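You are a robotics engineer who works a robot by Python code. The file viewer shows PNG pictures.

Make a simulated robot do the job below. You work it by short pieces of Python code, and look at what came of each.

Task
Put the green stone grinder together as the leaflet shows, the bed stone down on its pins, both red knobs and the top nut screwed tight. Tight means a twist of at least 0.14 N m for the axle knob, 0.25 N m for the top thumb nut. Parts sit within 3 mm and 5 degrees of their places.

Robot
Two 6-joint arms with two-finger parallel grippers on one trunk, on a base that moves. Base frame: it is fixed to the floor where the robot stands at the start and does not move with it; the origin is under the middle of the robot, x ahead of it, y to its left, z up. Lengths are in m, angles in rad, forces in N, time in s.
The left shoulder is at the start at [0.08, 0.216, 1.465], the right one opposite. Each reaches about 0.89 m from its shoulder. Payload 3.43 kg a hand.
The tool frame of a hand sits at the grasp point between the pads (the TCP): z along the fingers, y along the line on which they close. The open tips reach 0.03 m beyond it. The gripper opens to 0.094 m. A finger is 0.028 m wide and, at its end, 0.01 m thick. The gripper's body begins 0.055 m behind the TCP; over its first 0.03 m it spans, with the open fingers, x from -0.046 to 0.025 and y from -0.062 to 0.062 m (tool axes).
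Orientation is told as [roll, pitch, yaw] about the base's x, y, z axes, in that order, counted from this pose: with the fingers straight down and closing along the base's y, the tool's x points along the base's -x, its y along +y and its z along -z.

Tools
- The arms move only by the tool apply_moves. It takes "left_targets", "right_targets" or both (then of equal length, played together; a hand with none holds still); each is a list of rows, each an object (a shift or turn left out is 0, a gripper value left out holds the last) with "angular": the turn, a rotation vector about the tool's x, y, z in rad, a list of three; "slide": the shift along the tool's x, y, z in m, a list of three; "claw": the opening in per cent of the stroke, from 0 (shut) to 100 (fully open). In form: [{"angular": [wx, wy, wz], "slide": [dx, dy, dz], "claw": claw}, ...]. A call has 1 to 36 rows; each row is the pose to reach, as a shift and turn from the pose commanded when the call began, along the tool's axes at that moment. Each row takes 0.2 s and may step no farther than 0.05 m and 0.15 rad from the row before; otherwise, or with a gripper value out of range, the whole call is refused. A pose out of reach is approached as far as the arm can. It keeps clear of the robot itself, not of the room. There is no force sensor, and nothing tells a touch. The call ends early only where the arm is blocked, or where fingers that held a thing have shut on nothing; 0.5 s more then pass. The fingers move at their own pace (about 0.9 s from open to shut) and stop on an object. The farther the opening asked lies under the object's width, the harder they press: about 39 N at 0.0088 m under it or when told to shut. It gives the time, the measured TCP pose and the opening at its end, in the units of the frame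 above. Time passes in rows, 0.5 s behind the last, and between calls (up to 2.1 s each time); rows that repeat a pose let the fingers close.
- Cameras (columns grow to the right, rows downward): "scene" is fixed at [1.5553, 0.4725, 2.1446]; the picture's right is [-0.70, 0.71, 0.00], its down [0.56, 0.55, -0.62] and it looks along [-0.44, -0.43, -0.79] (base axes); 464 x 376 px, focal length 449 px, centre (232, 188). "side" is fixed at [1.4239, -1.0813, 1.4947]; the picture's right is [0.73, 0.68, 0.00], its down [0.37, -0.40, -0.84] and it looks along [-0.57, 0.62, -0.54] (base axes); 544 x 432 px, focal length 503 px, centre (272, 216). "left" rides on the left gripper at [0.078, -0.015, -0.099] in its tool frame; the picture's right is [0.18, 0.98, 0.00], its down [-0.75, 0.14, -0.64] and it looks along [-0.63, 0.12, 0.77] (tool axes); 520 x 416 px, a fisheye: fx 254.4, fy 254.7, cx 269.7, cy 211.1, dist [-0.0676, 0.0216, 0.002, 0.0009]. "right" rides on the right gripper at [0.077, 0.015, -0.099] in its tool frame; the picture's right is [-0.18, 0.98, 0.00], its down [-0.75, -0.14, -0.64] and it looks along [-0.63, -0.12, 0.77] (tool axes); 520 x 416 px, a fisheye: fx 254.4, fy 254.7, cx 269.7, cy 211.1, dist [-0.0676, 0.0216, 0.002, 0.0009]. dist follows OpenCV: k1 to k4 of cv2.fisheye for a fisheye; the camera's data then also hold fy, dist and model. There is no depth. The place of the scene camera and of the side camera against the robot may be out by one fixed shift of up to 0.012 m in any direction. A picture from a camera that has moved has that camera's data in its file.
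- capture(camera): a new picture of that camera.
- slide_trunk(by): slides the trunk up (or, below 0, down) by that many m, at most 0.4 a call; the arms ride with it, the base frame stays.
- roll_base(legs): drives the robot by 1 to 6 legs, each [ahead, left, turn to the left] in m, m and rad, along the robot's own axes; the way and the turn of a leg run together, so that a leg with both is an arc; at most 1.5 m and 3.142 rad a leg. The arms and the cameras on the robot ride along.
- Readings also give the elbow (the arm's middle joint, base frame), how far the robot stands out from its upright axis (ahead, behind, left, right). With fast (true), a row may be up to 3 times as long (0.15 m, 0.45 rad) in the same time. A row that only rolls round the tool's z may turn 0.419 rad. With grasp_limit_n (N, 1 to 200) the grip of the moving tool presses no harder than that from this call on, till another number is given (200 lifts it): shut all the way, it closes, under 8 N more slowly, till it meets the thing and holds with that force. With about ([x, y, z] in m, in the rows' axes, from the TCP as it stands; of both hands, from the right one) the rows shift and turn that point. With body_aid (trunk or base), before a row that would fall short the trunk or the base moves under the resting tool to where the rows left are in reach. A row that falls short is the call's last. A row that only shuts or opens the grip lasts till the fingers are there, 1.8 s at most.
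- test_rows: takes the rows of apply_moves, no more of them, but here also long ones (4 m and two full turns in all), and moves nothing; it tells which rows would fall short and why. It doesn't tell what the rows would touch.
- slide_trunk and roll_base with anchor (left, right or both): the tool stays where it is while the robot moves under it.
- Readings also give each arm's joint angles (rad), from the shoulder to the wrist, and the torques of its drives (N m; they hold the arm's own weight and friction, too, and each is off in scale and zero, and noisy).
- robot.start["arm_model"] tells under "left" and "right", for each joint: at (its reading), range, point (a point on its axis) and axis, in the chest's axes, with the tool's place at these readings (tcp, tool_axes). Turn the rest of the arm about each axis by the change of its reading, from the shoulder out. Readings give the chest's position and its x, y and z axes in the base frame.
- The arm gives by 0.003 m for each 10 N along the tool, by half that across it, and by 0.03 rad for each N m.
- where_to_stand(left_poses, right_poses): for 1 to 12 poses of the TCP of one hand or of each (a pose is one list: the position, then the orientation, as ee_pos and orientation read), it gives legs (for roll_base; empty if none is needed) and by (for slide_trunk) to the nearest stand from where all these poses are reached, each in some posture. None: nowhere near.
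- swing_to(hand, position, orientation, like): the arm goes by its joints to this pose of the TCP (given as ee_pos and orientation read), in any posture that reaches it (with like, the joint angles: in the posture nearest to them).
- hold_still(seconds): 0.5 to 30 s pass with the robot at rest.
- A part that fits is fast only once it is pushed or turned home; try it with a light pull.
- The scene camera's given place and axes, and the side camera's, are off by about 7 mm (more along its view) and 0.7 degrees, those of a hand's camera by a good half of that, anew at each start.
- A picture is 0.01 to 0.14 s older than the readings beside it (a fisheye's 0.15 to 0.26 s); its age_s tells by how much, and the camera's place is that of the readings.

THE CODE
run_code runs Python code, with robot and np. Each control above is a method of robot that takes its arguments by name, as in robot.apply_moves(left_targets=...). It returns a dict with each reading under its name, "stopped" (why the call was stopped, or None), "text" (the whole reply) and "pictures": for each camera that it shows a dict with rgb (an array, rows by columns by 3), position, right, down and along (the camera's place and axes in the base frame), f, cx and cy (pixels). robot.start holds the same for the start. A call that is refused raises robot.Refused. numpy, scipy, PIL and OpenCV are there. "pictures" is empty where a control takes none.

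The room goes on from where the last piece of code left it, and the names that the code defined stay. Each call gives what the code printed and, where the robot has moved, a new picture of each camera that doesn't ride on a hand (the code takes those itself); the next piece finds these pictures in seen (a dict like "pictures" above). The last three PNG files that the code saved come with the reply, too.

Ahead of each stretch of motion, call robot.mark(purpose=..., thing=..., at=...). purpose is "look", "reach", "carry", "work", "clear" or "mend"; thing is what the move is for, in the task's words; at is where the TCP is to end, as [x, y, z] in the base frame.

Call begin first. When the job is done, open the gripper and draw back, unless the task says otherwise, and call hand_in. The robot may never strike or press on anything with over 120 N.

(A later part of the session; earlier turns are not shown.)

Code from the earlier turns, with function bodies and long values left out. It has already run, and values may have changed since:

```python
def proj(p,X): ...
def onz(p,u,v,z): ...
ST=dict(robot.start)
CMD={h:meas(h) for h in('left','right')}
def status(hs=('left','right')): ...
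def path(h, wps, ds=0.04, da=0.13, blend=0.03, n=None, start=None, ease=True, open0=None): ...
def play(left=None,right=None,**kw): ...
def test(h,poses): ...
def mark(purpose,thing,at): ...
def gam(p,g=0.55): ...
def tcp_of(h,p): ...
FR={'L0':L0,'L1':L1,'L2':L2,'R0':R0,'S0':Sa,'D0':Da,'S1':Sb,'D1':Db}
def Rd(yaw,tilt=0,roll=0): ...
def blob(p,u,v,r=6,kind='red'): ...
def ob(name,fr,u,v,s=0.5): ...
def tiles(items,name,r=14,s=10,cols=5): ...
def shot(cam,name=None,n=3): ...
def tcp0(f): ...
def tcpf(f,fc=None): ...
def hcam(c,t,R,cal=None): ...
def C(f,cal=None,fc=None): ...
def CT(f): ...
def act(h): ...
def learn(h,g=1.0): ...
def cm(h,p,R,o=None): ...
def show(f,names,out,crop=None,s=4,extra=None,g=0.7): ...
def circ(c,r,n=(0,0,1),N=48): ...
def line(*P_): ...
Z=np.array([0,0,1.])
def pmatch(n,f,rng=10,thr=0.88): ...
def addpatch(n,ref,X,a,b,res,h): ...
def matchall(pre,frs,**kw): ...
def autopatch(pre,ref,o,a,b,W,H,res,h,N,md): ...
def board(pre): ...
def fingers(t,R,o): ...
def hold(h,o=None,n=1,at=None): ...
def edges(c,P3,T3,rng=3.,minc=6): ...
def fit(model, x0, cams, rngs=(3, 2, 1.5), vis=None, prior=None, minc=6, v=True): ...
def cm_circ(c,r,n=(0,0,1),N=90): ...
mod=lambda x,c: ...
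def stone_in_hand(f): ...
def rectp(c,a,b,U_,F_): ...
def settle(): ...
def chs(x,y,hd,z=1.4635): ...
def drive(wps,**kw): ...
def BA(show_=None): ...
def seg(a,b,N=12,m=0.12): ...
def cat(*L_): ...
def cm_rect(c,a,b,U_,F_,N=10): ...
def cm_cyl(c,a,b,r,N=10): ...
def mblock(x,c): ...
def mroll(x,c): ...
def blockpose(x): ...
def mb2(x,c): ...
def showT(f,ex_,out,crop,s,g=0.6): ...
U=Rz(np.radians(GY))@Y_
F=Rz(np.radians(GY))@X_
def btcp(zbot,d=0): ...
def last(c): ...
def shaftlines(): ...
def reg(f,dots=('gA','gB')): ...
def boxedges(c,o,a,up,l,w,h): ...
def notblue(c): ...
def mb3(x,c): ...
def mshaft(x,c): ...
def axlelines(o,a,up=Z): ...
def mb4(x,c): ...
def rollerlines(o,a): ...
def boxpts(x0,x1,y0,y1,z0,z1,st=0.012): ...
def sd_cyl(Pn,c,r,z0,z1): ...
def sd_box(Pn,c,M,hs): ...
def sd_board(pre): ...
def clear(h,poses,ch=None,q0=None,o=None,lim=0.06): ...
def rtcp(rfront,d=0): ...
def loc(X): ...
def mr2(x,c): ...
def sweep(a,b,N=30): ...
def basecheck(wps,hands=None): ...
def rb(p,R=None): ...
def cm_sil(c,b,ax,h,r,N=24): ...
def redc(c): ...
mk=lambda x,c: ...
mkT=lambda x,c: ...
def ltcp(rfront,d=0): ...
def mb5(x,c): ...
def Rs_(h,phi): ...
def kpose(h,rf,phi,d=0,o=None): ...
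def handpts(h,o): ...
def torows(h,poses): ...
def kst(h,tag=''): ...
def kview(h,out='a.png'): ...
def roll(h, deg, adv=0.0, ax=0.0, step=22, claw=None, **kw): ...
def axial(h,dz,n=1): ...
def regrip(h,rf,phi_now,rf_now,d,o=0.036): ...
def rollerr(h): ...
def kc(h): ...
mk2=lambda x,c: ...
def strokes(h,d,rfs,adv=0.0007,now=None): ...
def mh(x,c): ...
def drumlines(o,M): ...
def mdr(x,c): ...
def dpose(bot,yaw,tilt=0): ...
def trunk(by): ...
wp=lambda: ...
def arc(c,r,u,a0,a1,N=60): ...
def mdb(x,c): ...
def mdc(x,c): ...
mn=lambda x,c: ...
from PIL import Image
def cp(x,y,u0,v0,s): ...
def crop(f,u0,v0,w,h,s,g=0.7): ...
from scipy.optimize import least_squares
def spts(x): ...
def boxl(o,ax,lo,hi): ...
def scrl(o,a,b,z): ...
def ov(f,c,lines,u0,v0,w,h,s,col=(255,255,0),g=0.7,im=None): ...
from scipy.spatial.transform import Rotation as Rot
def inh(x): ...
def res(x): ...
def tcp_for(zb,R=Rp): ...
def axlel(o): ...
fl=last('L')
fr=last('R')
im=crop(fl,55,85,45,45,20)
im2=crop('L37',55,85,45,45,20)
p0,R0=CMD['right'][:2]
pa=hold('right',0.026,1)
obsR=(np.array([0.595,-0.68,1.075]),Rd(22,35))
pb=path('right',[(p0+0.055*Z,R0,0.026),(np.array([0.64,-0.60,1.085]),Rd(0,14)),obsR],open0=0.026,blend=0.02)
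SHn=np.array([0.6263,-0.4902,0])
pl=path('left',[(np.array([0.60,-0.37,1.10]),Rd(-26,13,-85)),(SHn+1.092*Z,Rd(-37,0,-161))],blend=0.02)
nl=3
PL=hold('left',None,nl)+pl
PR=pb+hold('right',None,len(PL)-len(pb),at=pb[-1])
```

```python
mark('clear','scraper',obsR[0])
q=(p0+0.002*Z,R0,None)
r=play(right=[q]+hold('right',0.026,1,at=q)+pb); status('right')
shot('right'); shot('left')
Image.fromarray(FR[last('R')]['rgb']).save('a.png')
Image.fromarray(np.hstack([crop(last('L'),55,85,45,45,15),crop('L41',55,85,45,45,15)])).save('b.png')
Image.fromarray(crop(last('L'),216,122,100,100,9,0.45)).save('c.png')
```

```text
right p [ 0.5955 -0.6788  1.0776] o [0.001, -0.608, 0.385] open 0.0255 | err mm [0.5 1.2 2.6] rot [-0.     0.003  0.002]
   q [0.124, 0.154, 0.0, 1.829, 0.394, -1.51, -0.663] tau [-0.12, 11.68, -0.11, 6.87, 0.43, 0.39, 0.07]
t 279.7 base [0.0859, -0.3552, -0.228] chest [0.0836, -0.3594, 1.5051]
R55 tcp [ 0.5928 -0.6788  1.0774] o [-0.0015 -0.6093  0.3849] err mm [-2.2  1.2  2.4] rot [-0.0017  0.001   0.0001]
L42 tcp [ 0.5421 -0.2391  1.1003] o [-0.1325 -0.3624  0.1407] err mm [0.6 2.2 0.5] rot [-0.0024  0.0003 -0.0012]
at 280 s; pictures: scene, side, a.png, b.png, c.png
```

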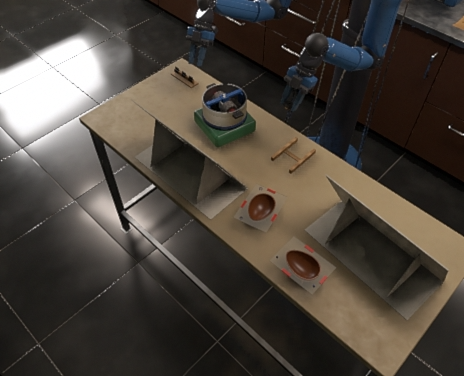

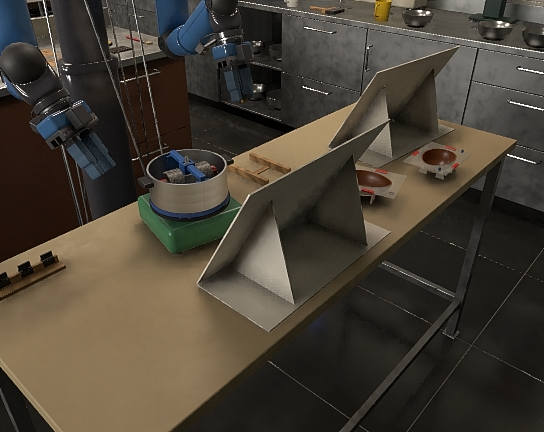

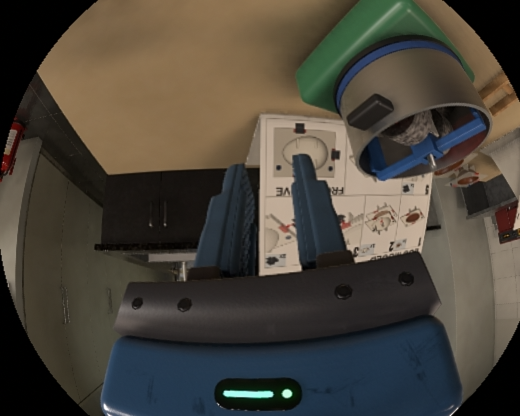

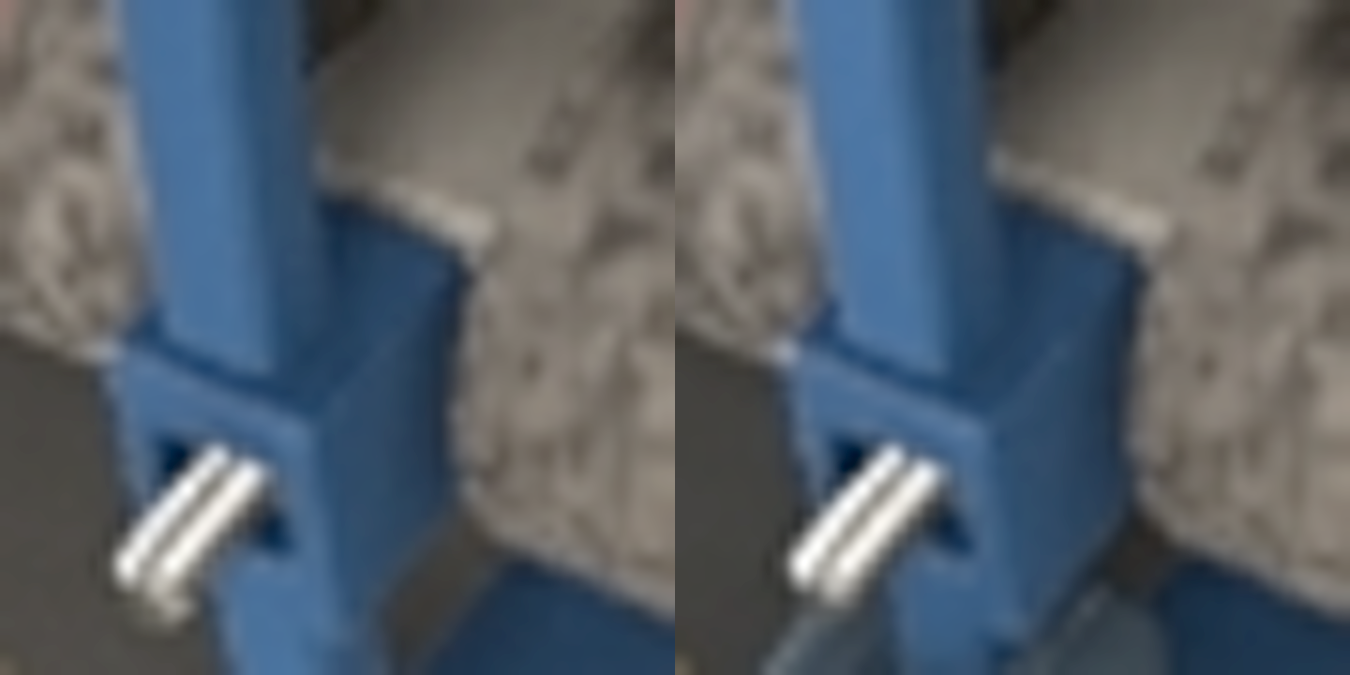

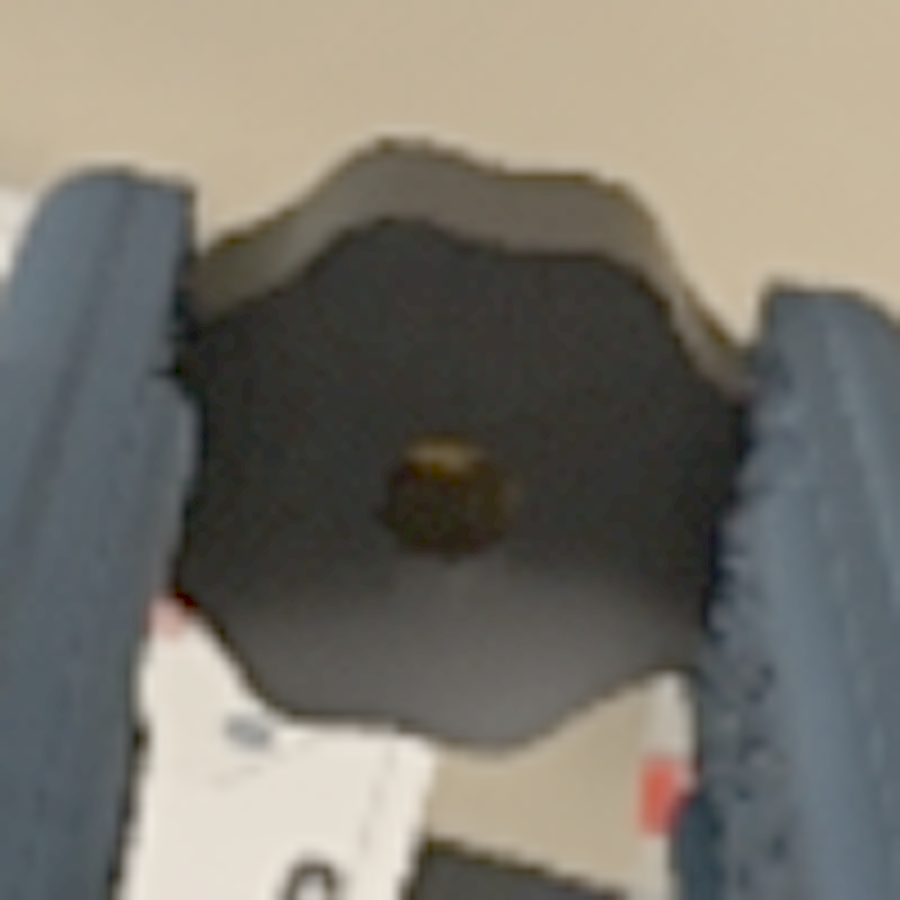

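```python
ctl=CT('L42')
for z in (0.0165,0.0175,0.0185): print(np.round(onz(ctl,*cp(448,497,216,122,9),z)*1e3,1))
pl=path('left',[(np.array([0.60,-0.37,1.104]),Rd(-26,14,-85)),(SHn+1.102*Z,Rd(-37,0,-161))],blend=0.02)
clear('left',pl); t=test('left',pl); print(t)
if 'every row' in t:
    mark('carry','top nut',SHn+1.058*Z)
    r=play(left=pl); settle(); shot('left'); shot('right'); status('left')
    Image.fromarray(crop(last('L'),166,62,200,160,5,0.6)).save('a.png')
    Image.fromarray(crop(last('R'),385,115,110,130,7)).save('b.png')
```

```text
[ 0.6 -0.3 16.5]
[ 0.  -0.2 17.5]
[-0.6 -0.1 18.5]
left 18 maxerr 0.0 qmin [-0.43 -0.13  0.    1.43 -0.06 -1.99  0.42] qmax [-0.02  0.55  0.    2.31  0.   -1.8   2.82] qend [-0.43  0.55  0.    1.43  0.   -1.98  2.82] maxstep 0.16
  clearances {'shaft': (0.044, 'fin', 15)}
every row is in reach
L43 tcp [ 0.627  -0.4883  1.1024] o [0.0028 0.0033 2.1661] err mm [0.7 1.9 0.4] rot [-0.0043  0.0005  0.0019]
R56 tcp [ 0.5937 -0.6793  1.0785] o [ 0.0005 -0.6089  0.3812] err mm [-1.3  0.7  3.5] rot [-0.0003  0.0019 -0.0025]
left p [ 0.6268 -0.4883  1.1018] o [0.004, 0.007, 2.167] open 0.0364 | err mm [ 0.5  1.9 -0.2] rot [-0.008 -0.001  0.003]
   q [-0.431, 0.546, 0.0, 1.438, 0.005, -1.979, 2.827] tau [-1.73, 17.37, -1.34, 7.56, -0.04, -0.03, -0.01]
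t 284.3 base [0.0859, -0.3552, -0.228] chest [0.0838, -0.3597, 1.5051]
at 284 s; pictures: scene, side, a.png, b.png
```

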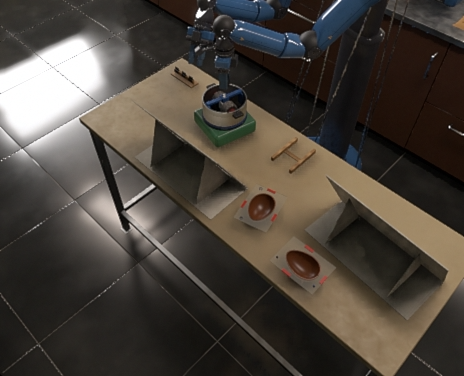

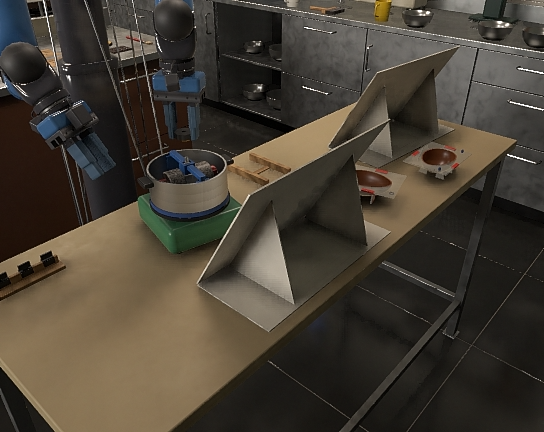

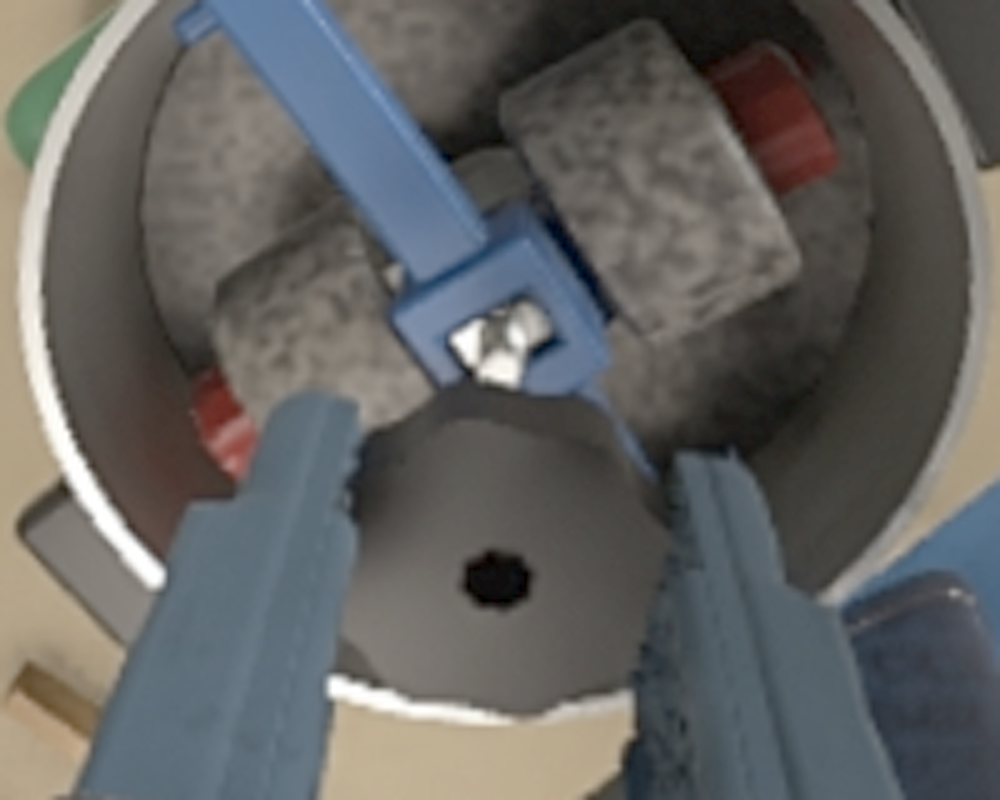

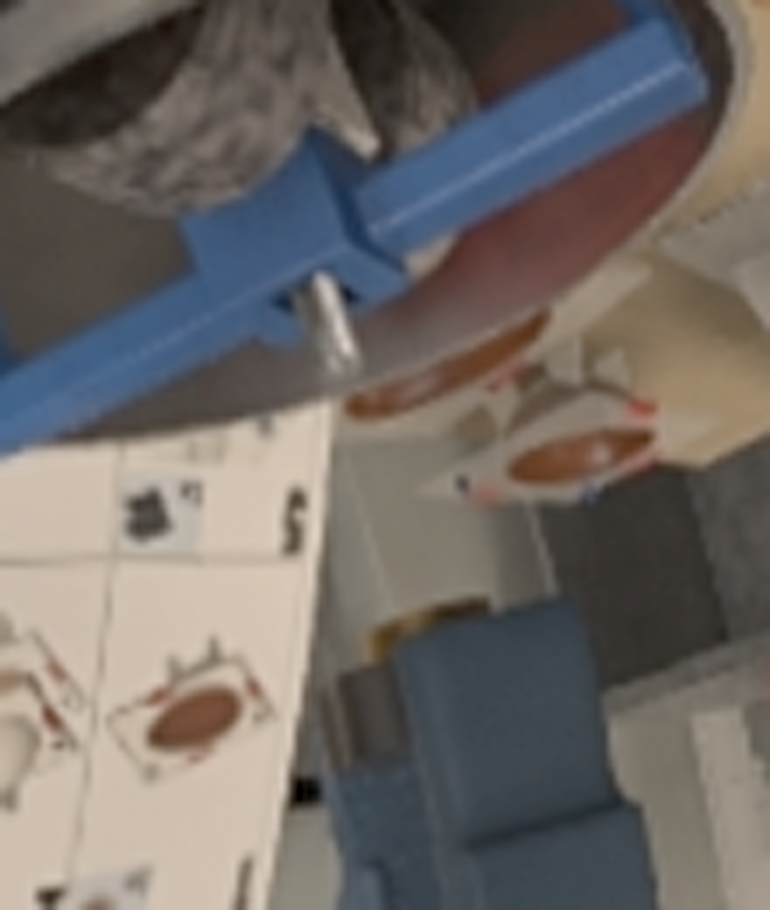

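```python
cL,cR=C('L43'),C('R56'); p,R=tcpf('L43')
NB=np.array([0,-0.0002,0.0335])
print('nut bottom',loc(p+R@NB))
for z in (1.0135,):
    Q=np.array([loc(onz(cL,*cp(u,v,166,62,5),z)) for u,v in [(390,318),(531,234),(613,361),(443,338),(524,290),(563,341)]]); print(Q,(Q[0]+Q[2])/2,(Q[3]+Q[5])/2)
def cyl(o,r,zs): return [np.array([[o[0]+r*np.cos(t),o[1]+r*np.sin(t),z] for t in np.linspace(0,2*np.pi,30)]) for z in zs]
nb=p+R@NB
lines=cyl(SHn,0.0035,(1.0135,1.027))+boxl(SHn+1.0135*Z,[F,U,Z],(-.013,-.0125,-.0001),(.013,.0125,0))
Image.fromarray(ov('L43',cL,lines,236,98,60,50,16)).save('a.png')
Image.fromarray(ov('R56',cR,lines+cyl(nb,0.009,(nb[2],))+cyl(nb,0.0205,(nb[2]+0.005,nb[2]+0.016)),405,135,75,95,10)).save('b.png')
```

```text
nut bottom [ 0.4  1.8 94.9]
[[ 15.2  14.2  39.8]
 [ 15.2 -12.8  39.8]
 [-11.  -12.4  39.8]
 [  7.4   9.   39.8]
 [  7.5  -6.7  39.8]
 [ -3.6  -7.2  39.8]] [ 2.1  0.9 39.8] [ 1.9  0.9 39.8]
at 284 s; pictures: a.png, b.png
```

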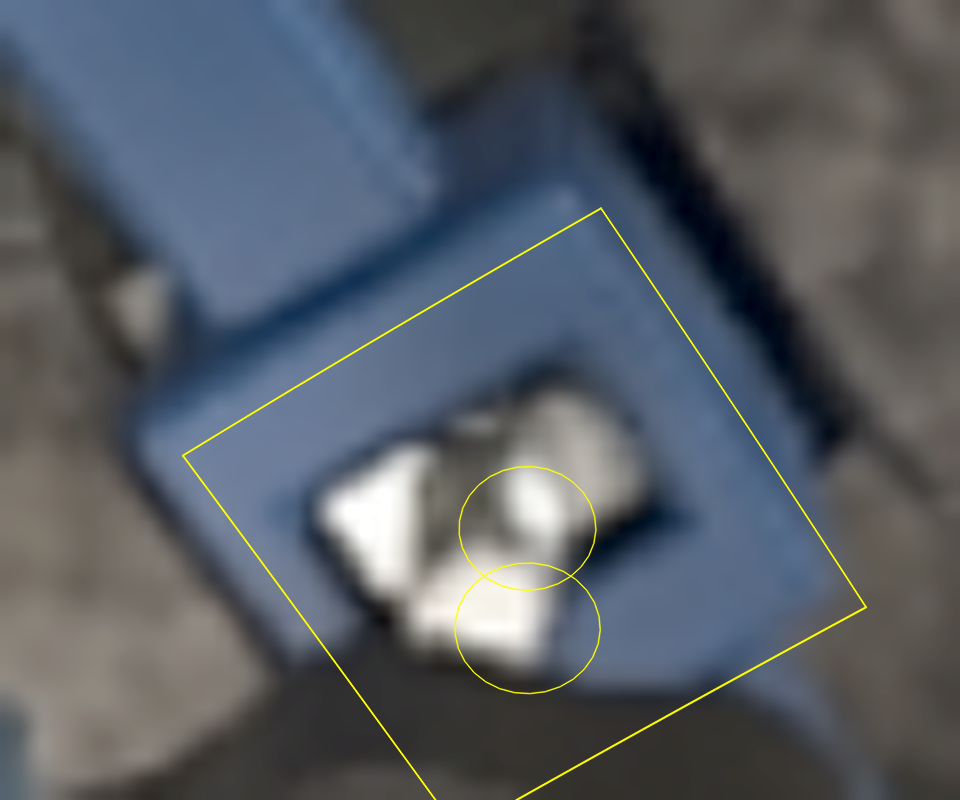

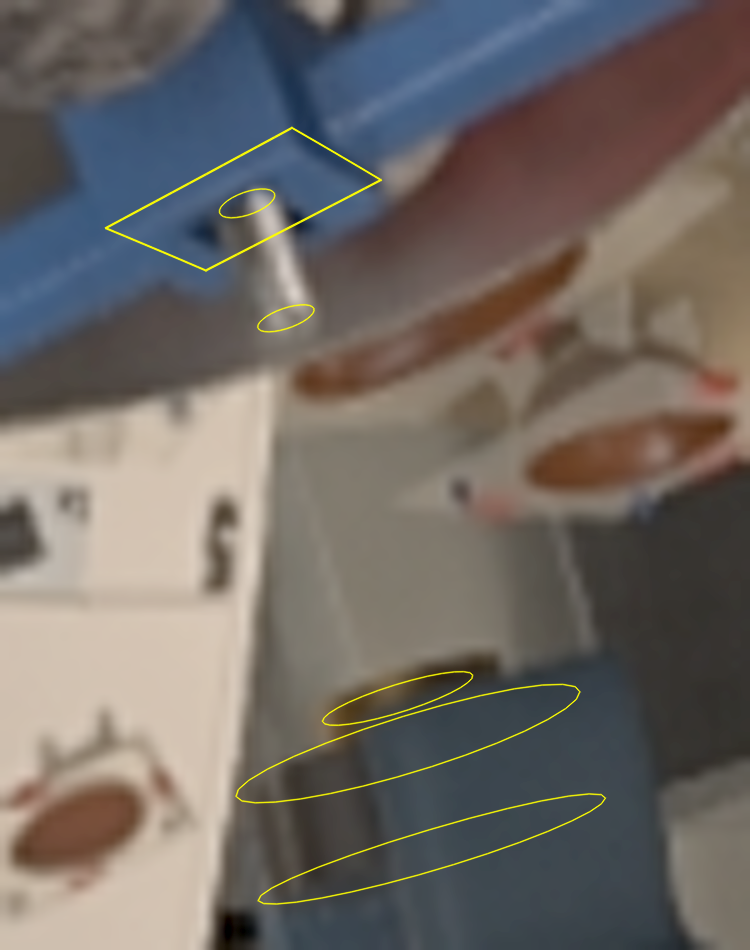

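```python
p0,R0=CMD['left'][:2]
R1=Rot.from_rotvec([0.004,0,0]).as_matrix()@R0
pl=path('left',[(p0+0.002*F-0.0014*U-0.036*Z,R1)],ds=0.012)
mark('carry','top nut',SHn+1.058*Z)
r=play(left=pl); settle(); shot('left'); shot('right'); status('left')
fl,fr=last('L'),last('R'); cL,cR=C(fl),C(fr); p,R=tcpf(fl); nb=p+R@NB; print(loc(nb))
Image.fromarray(np.hstack([crop('R56',410,140,50,50,14),crop(fr,410,140,50,50,14)])).save('b.png')
Image.fromarray(crop(fl,126,12,280,240,4,0.6)).save('a.png')
```

```text
L44 tcp [ 0.6258 -0.4906  1.0667] o [0.0024 0.0045 2.167 ] err mm [-2.1  1.4  0.7] rot [-0.0091 -0.0006  0.0028]
R57 tcp [ 0.5937 -0.6792  1.0787] o [ 0.0003 -0.609   0.3814] err mm [-1.3  0.8  3.7] rot [-0.0005  0.0018 -0.0024]
left p [ 0.6269 -0.4915  1.0669] o [0.005, 0.005, 2.166] open 0.0364 | err mm [-1.   0.5  0.9] rot [-0.011  0.001  0.002]
   q [-0.431, 0.527, 0.0, 1.356, 0.005, -1.878, 2.827] tau [-1.87, 17.18, -1.43, 7.71, 0.07, 0.08, -0.06]
t 286.3 base [0.0859, -0.3552, -0.228] chest [0.0837, -0.3595, 1.5051]
[ 0.5 -1.  59.6]
at 286 s; pictures: scene, side, b.png, a.png
```

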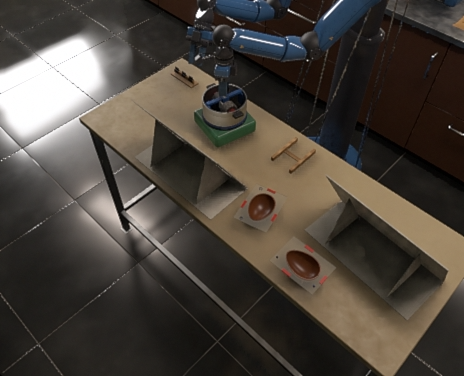

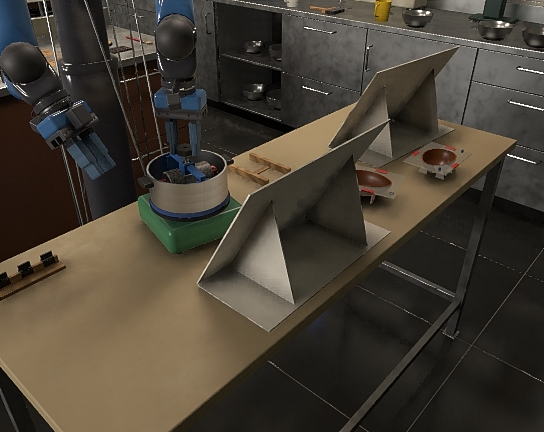

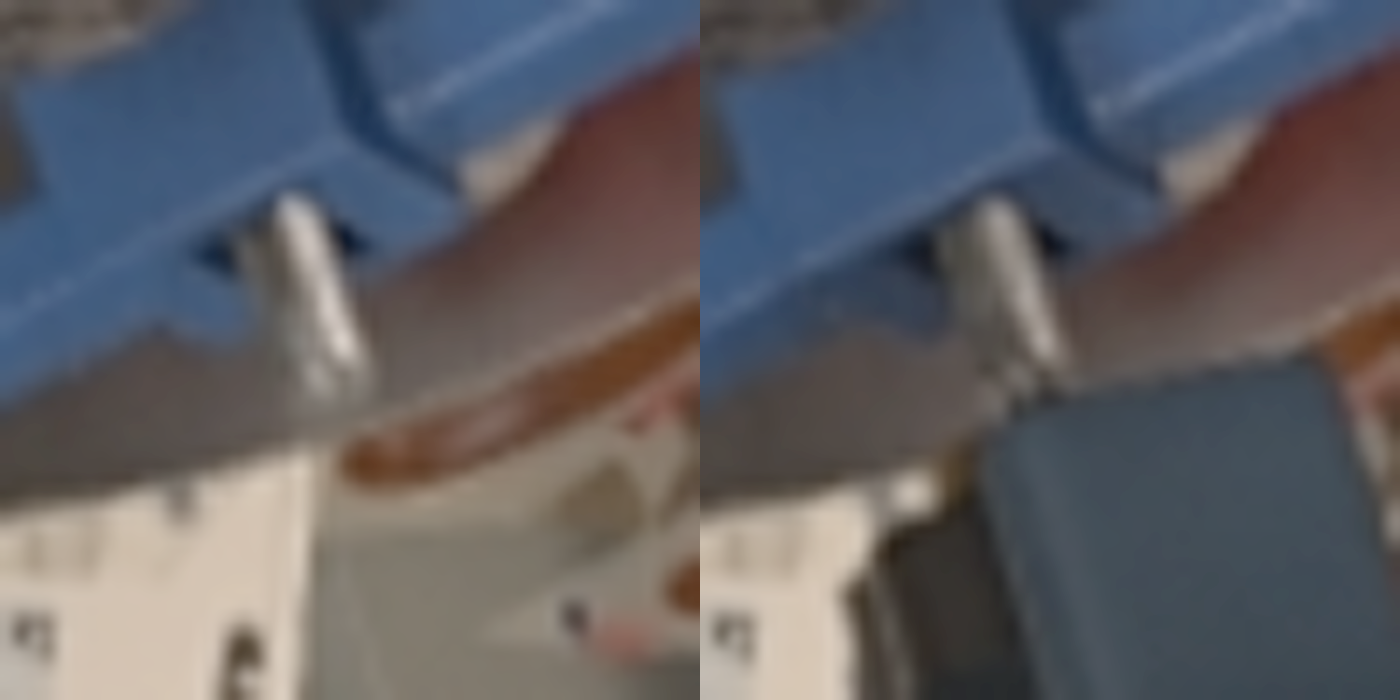

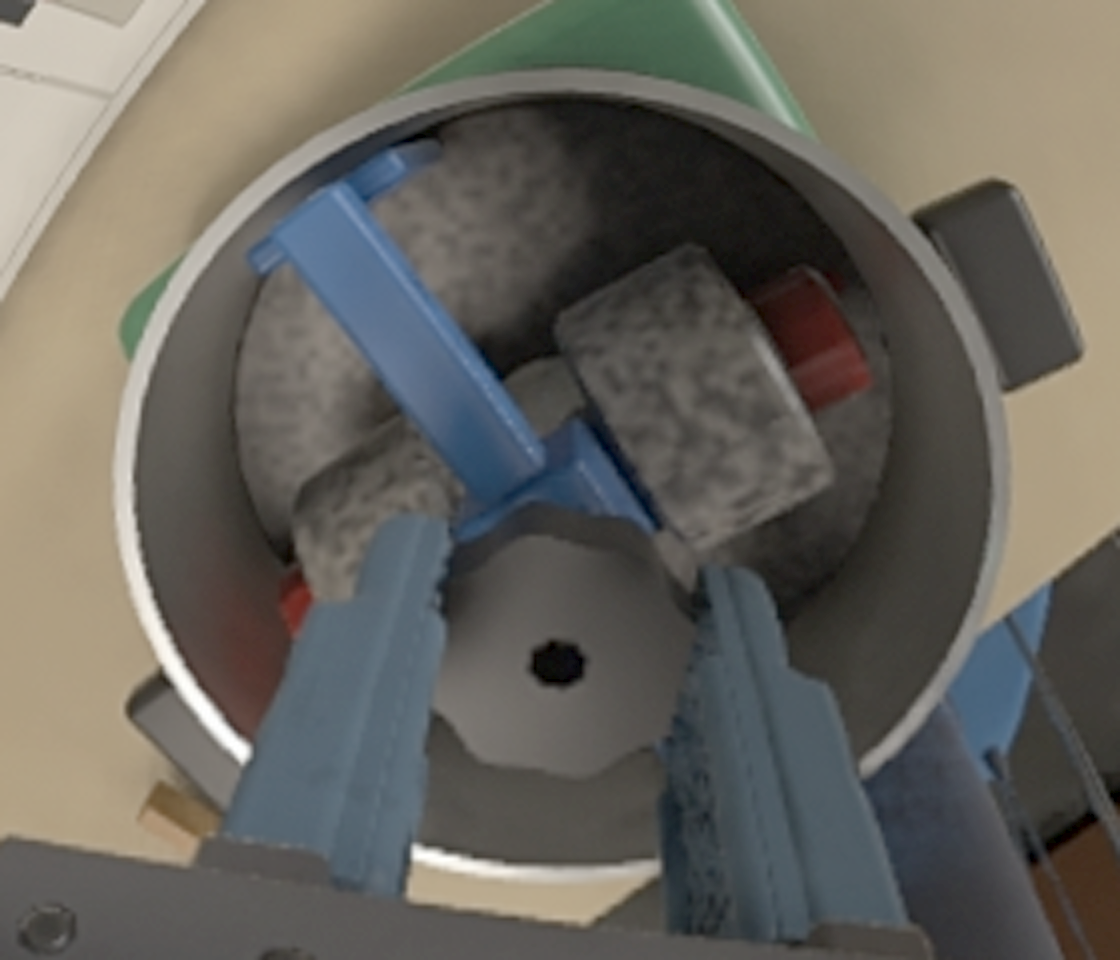

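```python
from scipy.ndimage import map_coordinates
def rimfit(f,z0=1.007,r0=None):
    c=C(f); g=FR[f]['rgb'].astype(float).mean(2); rgb=FR[f]['rgb'].astype(float)
    x=np.array([SHn[0],SHn[1],0.0825])
    for it in range(3):
        P=[]
        for t in np.linspace(0,2*np.pi,120,endpoint=False):
            rr=x[2]+np.linspace(-0.003,0.003,31)/(1+it*0.5)
            W=np.c_[x[0]+rr*np.cos(t),x[1]+rr*np.sin(t),np.full(31,z0)]
            uv=proj(c,W)
            if uv.min()<3 or uv[:,1].max()>228: continue
            cols=[map_coordinates(rgb[...,k],[uv[:,1],uv[:,0]],order=1) for k in range(3)]
            if (cols[2]-cols[0]).max()>4: continue
            gv=map_coordinates(g,[uv[:,1],uv[:,0]],order=3); d=np.gradient(gv); k=np.argmax(d)
            if 0<k<30 and gv.max()-gv.min()>20: P.append(W[k,:2])
        P=np.array(P)
        s=least_squares(lambda x:np.hypot(*(P-x[:2]).T)-x[2],x,loss='soft_l1',f_scale=0.0003); x=s.x
    return x,len(P),np.std(s.fun)
for f,uv in (('L43',cp(531,234,166,62,5)),('L44',cp(582,458,126,12,4))):
    p,R=tcpf(f); x,n,e=rimfit(f)
    print(f,'nut',loc(p+R@NB),'corner',loc(onz(C(f),*uv,1.0145)),'rim',loc(np.r_[x[:2],1.007]),round(x[2]*1e3,2),n,round(e*1e3,2))
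nb=tcpf('L44')[0]+tcpf('L44')[1]@NB
o=SHn+0.0006*np.array([0.83,-0.56,0])
Image.fromarray(ov('R57',C('R57'),cyl(o,0.0035,(1.0155,1.029))+cyl(o,0.0112,(1.0338,))+cyl(o,0.0205,(1.039,1.05)),405,140,65,60,14)).save('b.png')
```

```text
L43 nut [ 0.4  1.8 94.9] corner [ 15.4 -12.9  40.8] rim [ 2.1  0.6 33.3] 81.49 97 0.31
L44 nut [ 0.5 -1.  59.6] corner [ 14.  -13.8  40.8] rim [ 0.5 -0.8 33.3] 81.43 86 0.13
at 286 s; pictures: b.png
```

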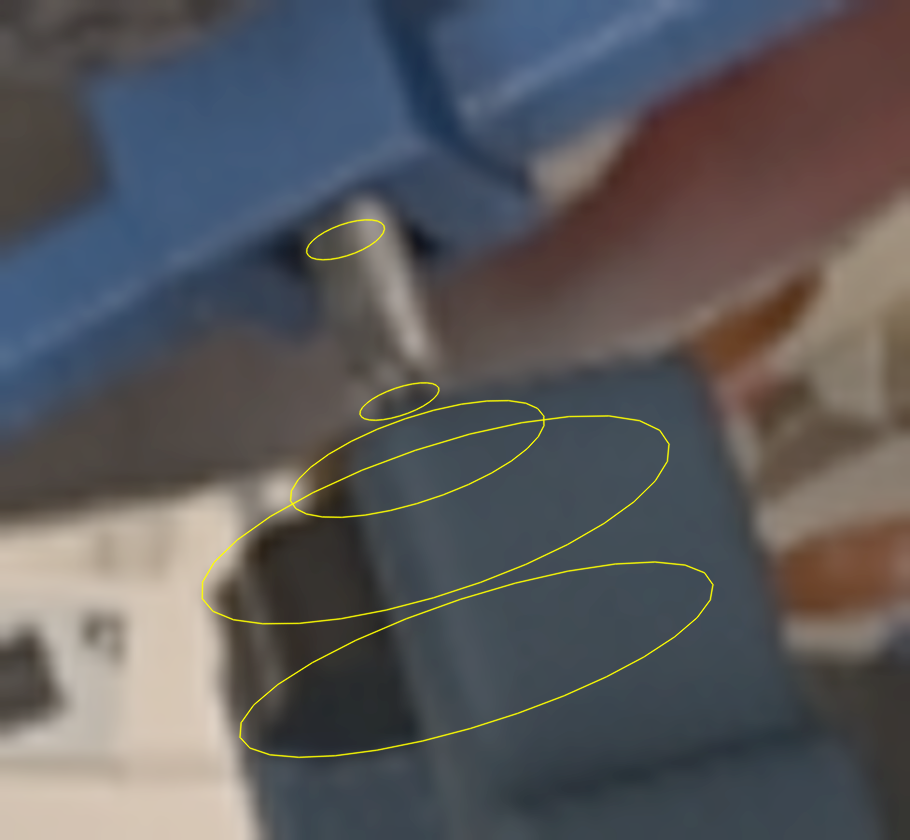

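```python
def rimT(f):
    # drum rim centre in the tool frame (known radius): gives hand height free of reading noise
    p,R=tcpf(f); best=[]
    for z in (1.005,1.009):
        x,n,e=rimfit(f,z); best.append((z,x))
    (z0,x0),(z1,x1)=best; w=(0.08143-x0[2])/(x1[2]-x0[2]); z=z0+w*(z1-z0); x=x0+w*(x1-x0)
    return np.round((p+R@NB-np.r_[x[:2],z])*1e3,1)
print(rimT('L43'),rimT('L44'))
p0,R0=CMD['left'][:2]
pl=path('left',[(p0+0.0002*F+0.0003*U-0.011*Z,R0)],ds=0.003)
mark('carry','top nut',pl[-1][0])
r=play(left=pl); shot('left'); shot('right'); status('left'); print(rimT(last('L')))
Image.fromarray(np.hstack([crop(last('R'),405,130,65,65,10),crop(last('L'),200,100,130,130,5,0.6)])).save('b.png')
```

```text
[-1.4  1.6 61.5] [-0.  -0.2 26.3]
L45 tcp [ 0.6265 -0.4911  1.0549] o [0.0006 0.0035 2.166 ] err mm [-1.7  0.7 -0.1] rot [-0.0072 -0.0014  0.0018]
R58 tcp [ 0.5934 -0.6791  1.0789] o [ 0.0001 -0.6093  0.3814] err mm [-1.6  0.9  3.9] rot [-0.0005  0.0015 -0.0025]
left p [ 0.6266 -0.4911  1.0558] o [0.003, 0.004, 2.166] open 0.0364 | err mm [-1.6  0.7  0.8] rot [-0.009  0.     0.002]
   q [-0.431, 0.522, 0.0, 1.328, 0.002, -1.847, 2.826] tau [-1.73, 16.57, -1.01, 7.27, -0.01, 0.2, 0.15]
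t 287.7 base [0.0859, -0.3552, -0.228] chest [0.0833, -0.3594, 1.5051]
[ 0.2  0.2 15.4]
at 288 s; pictures: scene, side, b.png
```

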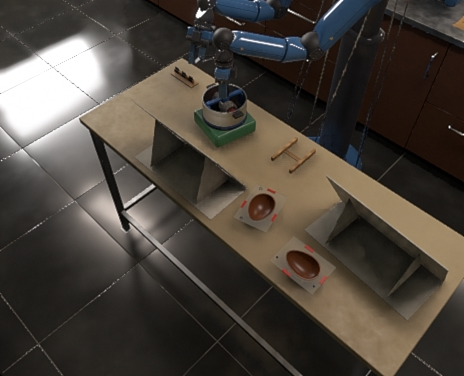

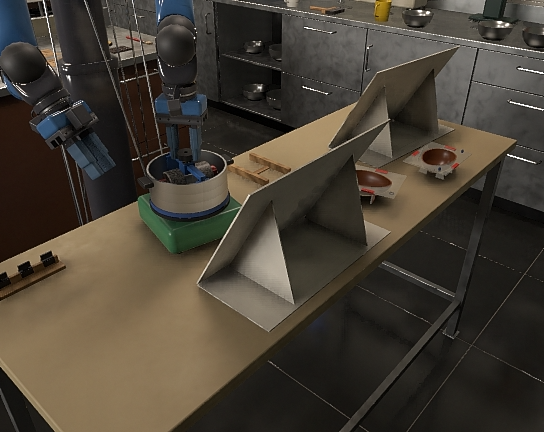

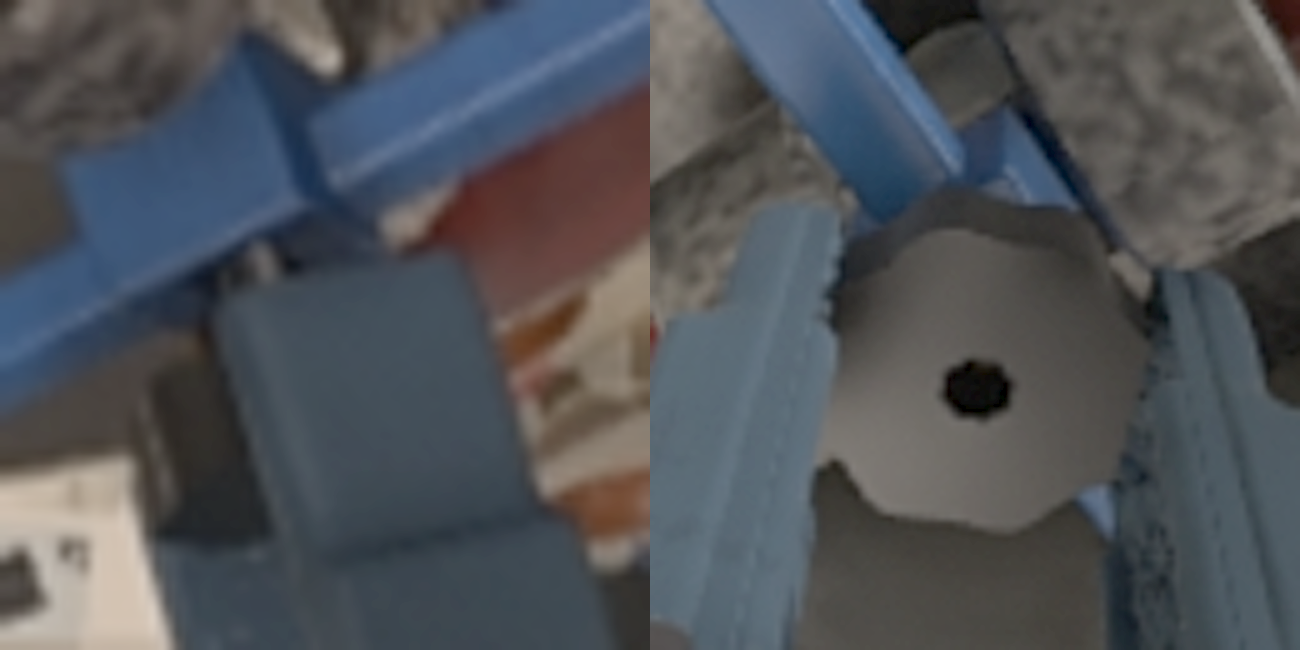

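```python
p0,R0=CMD['left'][:2]
mark('work','top nut',p0-0.004*Z)
r=axial('left',0.004,2); print(CMD['left'][0]-p0); shot('left'); status('left'); print(rimT(last('L')))
print(ST["left joints allow a turn about the tool's z of"])
```

```text
[ 0.     0.    -0.004]
L46 tcp [ 0.6264 -0.4911  1.0549] o [0.0001 0.0048 2.1661] err mm [-1.8  0.7  3.9] rot [-0.008  -0.0026  0.0019]
left p [ 0.6265 -0.4911  1.0558] o [0.001, 0.003, 2.167] open 0.0364 | err mm [-1.7  0.7  4.8] rot [-0.007 -0.001  0.003]
   q [-0.431, 0.525, 0.0, 1.321, 0.002, -1.843, 2.826] tau [-1.41, 13.14, -1.49, 4.83, 0.02, 0.44, 0.12]
t 288.5 base [0.0858, -0.3551, -0.228] chest [0.0816, -0.3564, 1.5049]
[ 0.2  0.2 15.4]
[5.76, -0.175]
at 289 s; pictures: scene, side
```

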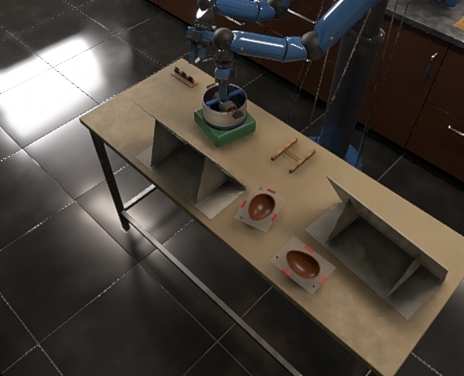

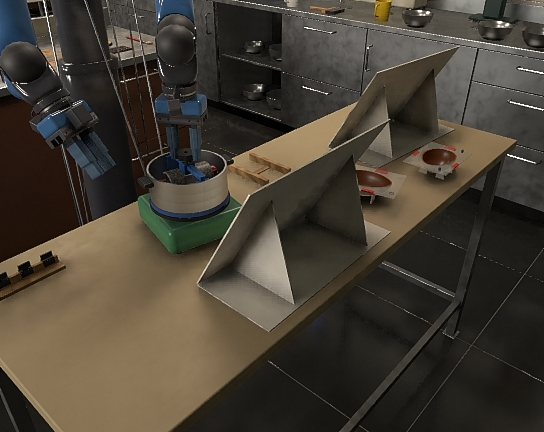

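```python
rows=[{'angular':[0,0,float(np.radians(315)*(i+1)/14)]} for i in range(14)]
t=robot.test_rows(left_targets=rows); print(t['text'][:300])
if 'every row' in t['text']:
    mark('work','top nut',CMD['left'][0])
    r=roll('left',315,step=22.6); status('left'); print(rollerr('left'))
    shot('left'); shot('right'); print(rimT(last('L')))
    Image.fromarray(np.hstack([crop(last('R'),405,130,65,65,10),crop(last('L'),200,100,130,130,5,0.6)])).save('b.png')
```

```text
every row is in reach
left p [ 0.6279 -0.4908  1.0553] o [0.0, 0.005, 2.947] open 0.0364 | err mm [-0.3  1.   4.3] rot [-0.005 -0.005 -0.003]
   q [-0.433, 0.525, 0.0, 1.318, -0.002, -1.841, -2.676] tau [-2.31, 15.24, -1.03, 5.6, 0.05, 0.94, 0.02]
t 291.8 base [0.0858, -0.3552, -0.228] chest [0.0817, -0.3566, 1.5048]
0.0025966140167724377
L47 tcp [ 0.6282 -0.4906  1.0549] o [-0.0015  0.0023  2.948 ] err mm [-0.   1.2  3.9] rot [-0.0029 -0.0025 -0.0016]
R59 tcp [ 0.592  -0.6793  1.0776] o [-0.0004 -0.6088  0.3812] err mm [-3.   0.7  2.6] rot [-0.0011  0.0018 -0.003 ]
[ 0.4 -0.  14.3]
at 292 s; pictures: scene, side, b.png
```

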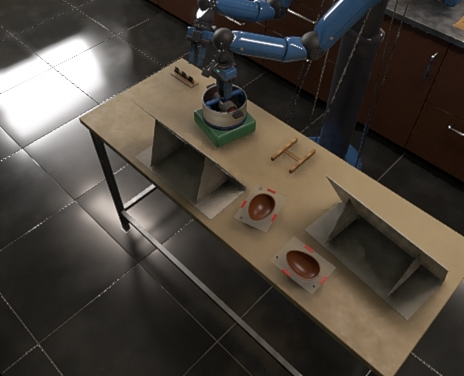

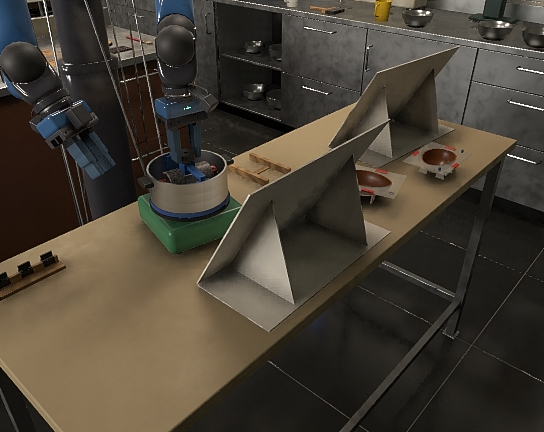

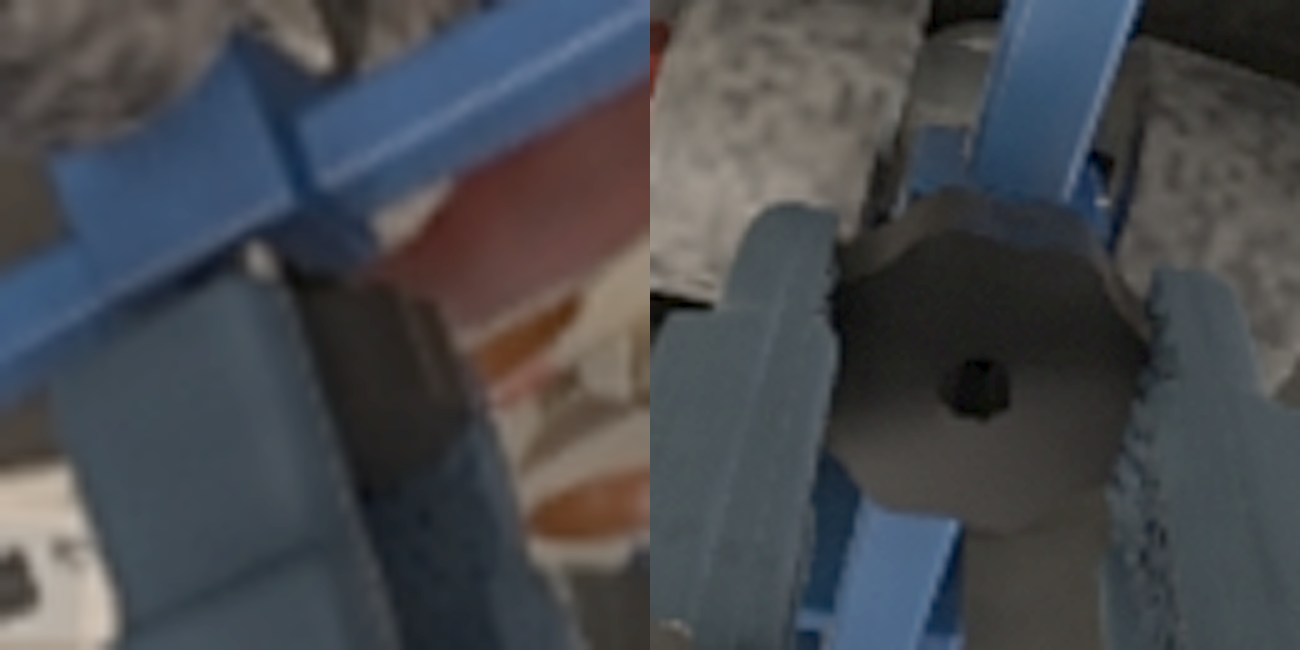

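```python
mark('work','top nut',CMD['left'][0]+0.006*Z)
r=axial('left',-0.006,2); shot('left'); status('left'); print(rimT(last('L')))
```

```text
L48 tcp [ 0.6282 -0.4906  1.0549] o [-0.0006  0.0016  2.9472] err mm [-0.   1.2 -2.1] rot [-0.0037 -0.0017 -0.0024]
left p [ 0.628  -0.4908  1.0553] o [0.0, 0.003, 2.946] open 0.0364 | err mm [-0.2  1.  -1.7] rot [-0.005 -0.003 -0.004]
   q [-0.433, 0.52, 0.0, 1.33, -0.002, -1.847, -2.676] tau [-0.81, 19.45, -1.15, 8.97, 0.03, -0.16, 0.0]
t 292.3 base [0.0859, -0.3552, -0.228] chest [0.0838, -0.3582, 1.505]
[ 0.4  0.  14.3]
at 292 s; pictures: scene, side
```

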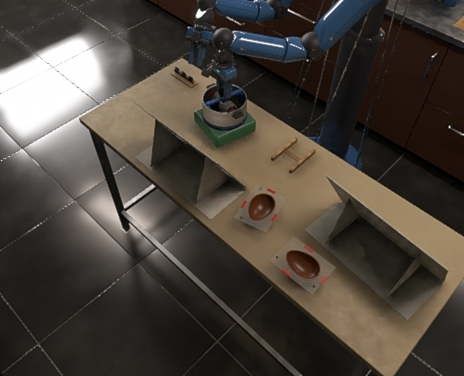

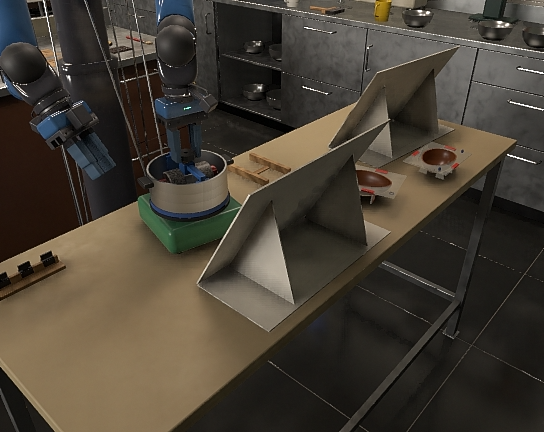

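```python
def cycle(dz,back=315,fwd=315,lim=10):
    rows=[{'slide':[0,0,dz]},{'slide':[0,0,dz],'claw':52}]
    n=int(np.ceil(back/23.5))
    rows+=[{'slide':[0,0,dz],'angular':[0,0,float(-np.radians(back)*(i+1)/n)]} for i in range(n)]
    rows+=[dict(rows[-1],claw=0)]
    n=int(np.ceil(fwd/23.5))
    rows+=[{'slide':[0,0,dz],'angular':[0,0,float(np.radians(-back+fwd*(i+1)/n))]} for i in range(n)]
    r=robot.apply_moves(left_targets=rows,grasp_limit_n=lim)
    ST.update({k:v for k,v in r.items() if k not in ('text','pictures')})
    p,R=CMD['left']; CMD['left']=(p+R@np.array([0,0,dz]),R@Rot.from_rotvec([0,0,np.radians(fwd-back)]).as_matrix())
    if r['stopped']: print('STOPPED',r['text'])
    status('left'); print('rollerr',rollerr('left'))
    shot('left'); shot('right'); print(rimT(last('L')))
    Image.fromarray(np.hstack([crop(last('R'),405,130,65,65,10),crop(last('L'),200,100,130,130,5,0.6)])).save('b.png')
    return r
mark('work','top nut',CMD['left'][0]-0.0037*Z)
r=cycle(0.0037)
```

```text
left p [ 0.6275 -0.4907  1.0534] o [-0.003, -0.003, 2.946] open 0.0366 | err mm [-0.7  1.1  0.1] rot [-0.     0.002 -0.004]
   q [-0.433, 0.522, 0.0, 1.319, -0.003, -1.845, -2.676] tau [-0.96, 22.38, -1.19, 10.13, -0.17, 0.42, -0.03]
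t 301.5 base [0.0859, -0.3552, -0.228] chest [0.0844, -0.3578, 1.504]
rollerr 0.0036156536174087885
L49 tcp [ 0.6285 -0.4909  1.053 ] o [-0.0023 -0.0016  2.9475] err mm [ 0.3  0.9 -0.3] rot [-0.0014  0.0012 -0.0021]
R60 tcp [ 0.5945 -0.6791  1.0771] o [ 0.0013 -0.6076  0.3816] err mm [-0.5  0.9  2.1] rot [-0.0002  0.0035 -0.0017]
[ 0.9 -0.1 12.5]
at 302 s; pictures: scene, side, b.png
```

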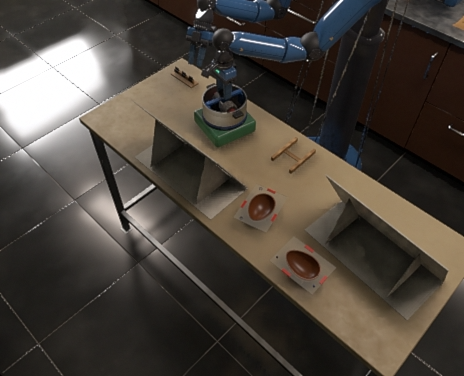

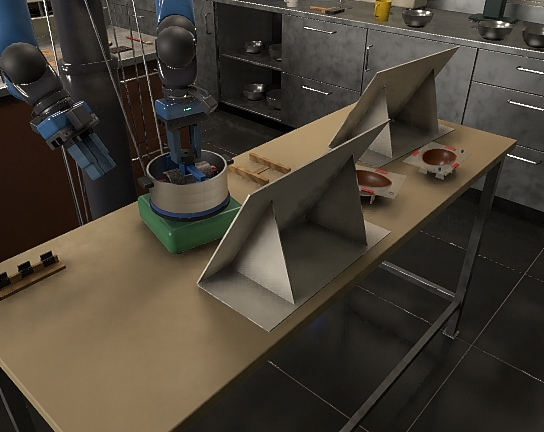

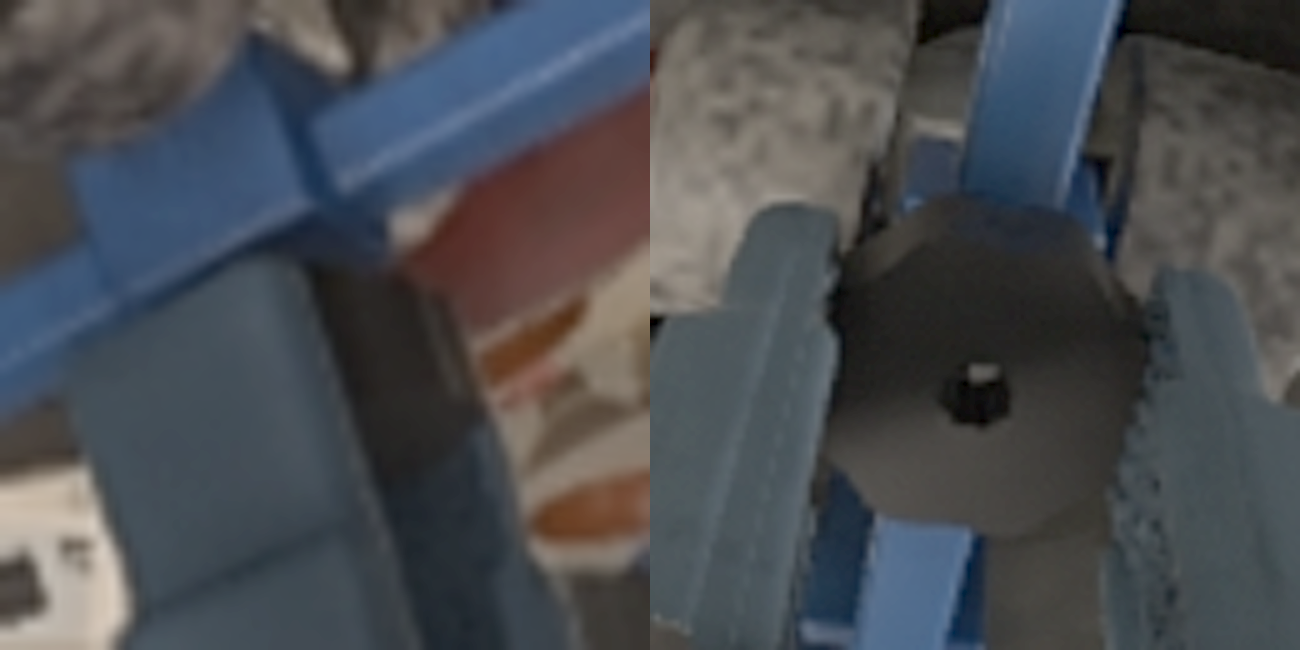

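```python
mark('work','top nut',CMD['left'][0]-0.001*Z)
r=cycle(0.0010)
```

```text
left p [ 0.6282 -0.4912  1.0548] o [-0.005, -0.001, 2.946] open 0.0367 | err mm [0.  0.6 2.5] rot [ 0.001  0.    -0.004]
   q [-0.435, 0.525, 0.0, 1.316, -0.005, -1.843, -2.676] tau [-2.6, 20.38, -1.56, 8.78, 0.31, 0.76, -0.06]
t 309.7 base [0.0859, -0.3552, -0.228] chest [0.0827, -0.357, 1.5051]
rollerr 0.003608953881956105
L50 tcp [ 0.6297 -0.4902  1.0535] o [-0.0059  0.0014  2.9454] err mm [1.5 1.6 1.2] rot [ 0.0015 -0.0025 -0.0042]
R61 tcp [ 0.5944 -0.6791  1.077 ] o [-0.0003 -0.6077  0.3824] err mm [-0.6  0.9  2. ] rot [-0.0014  0.0028 -0.0017]
[ 0.8 -0.2 13.4]
at 310 s; pictures: scene, side, b.png
```

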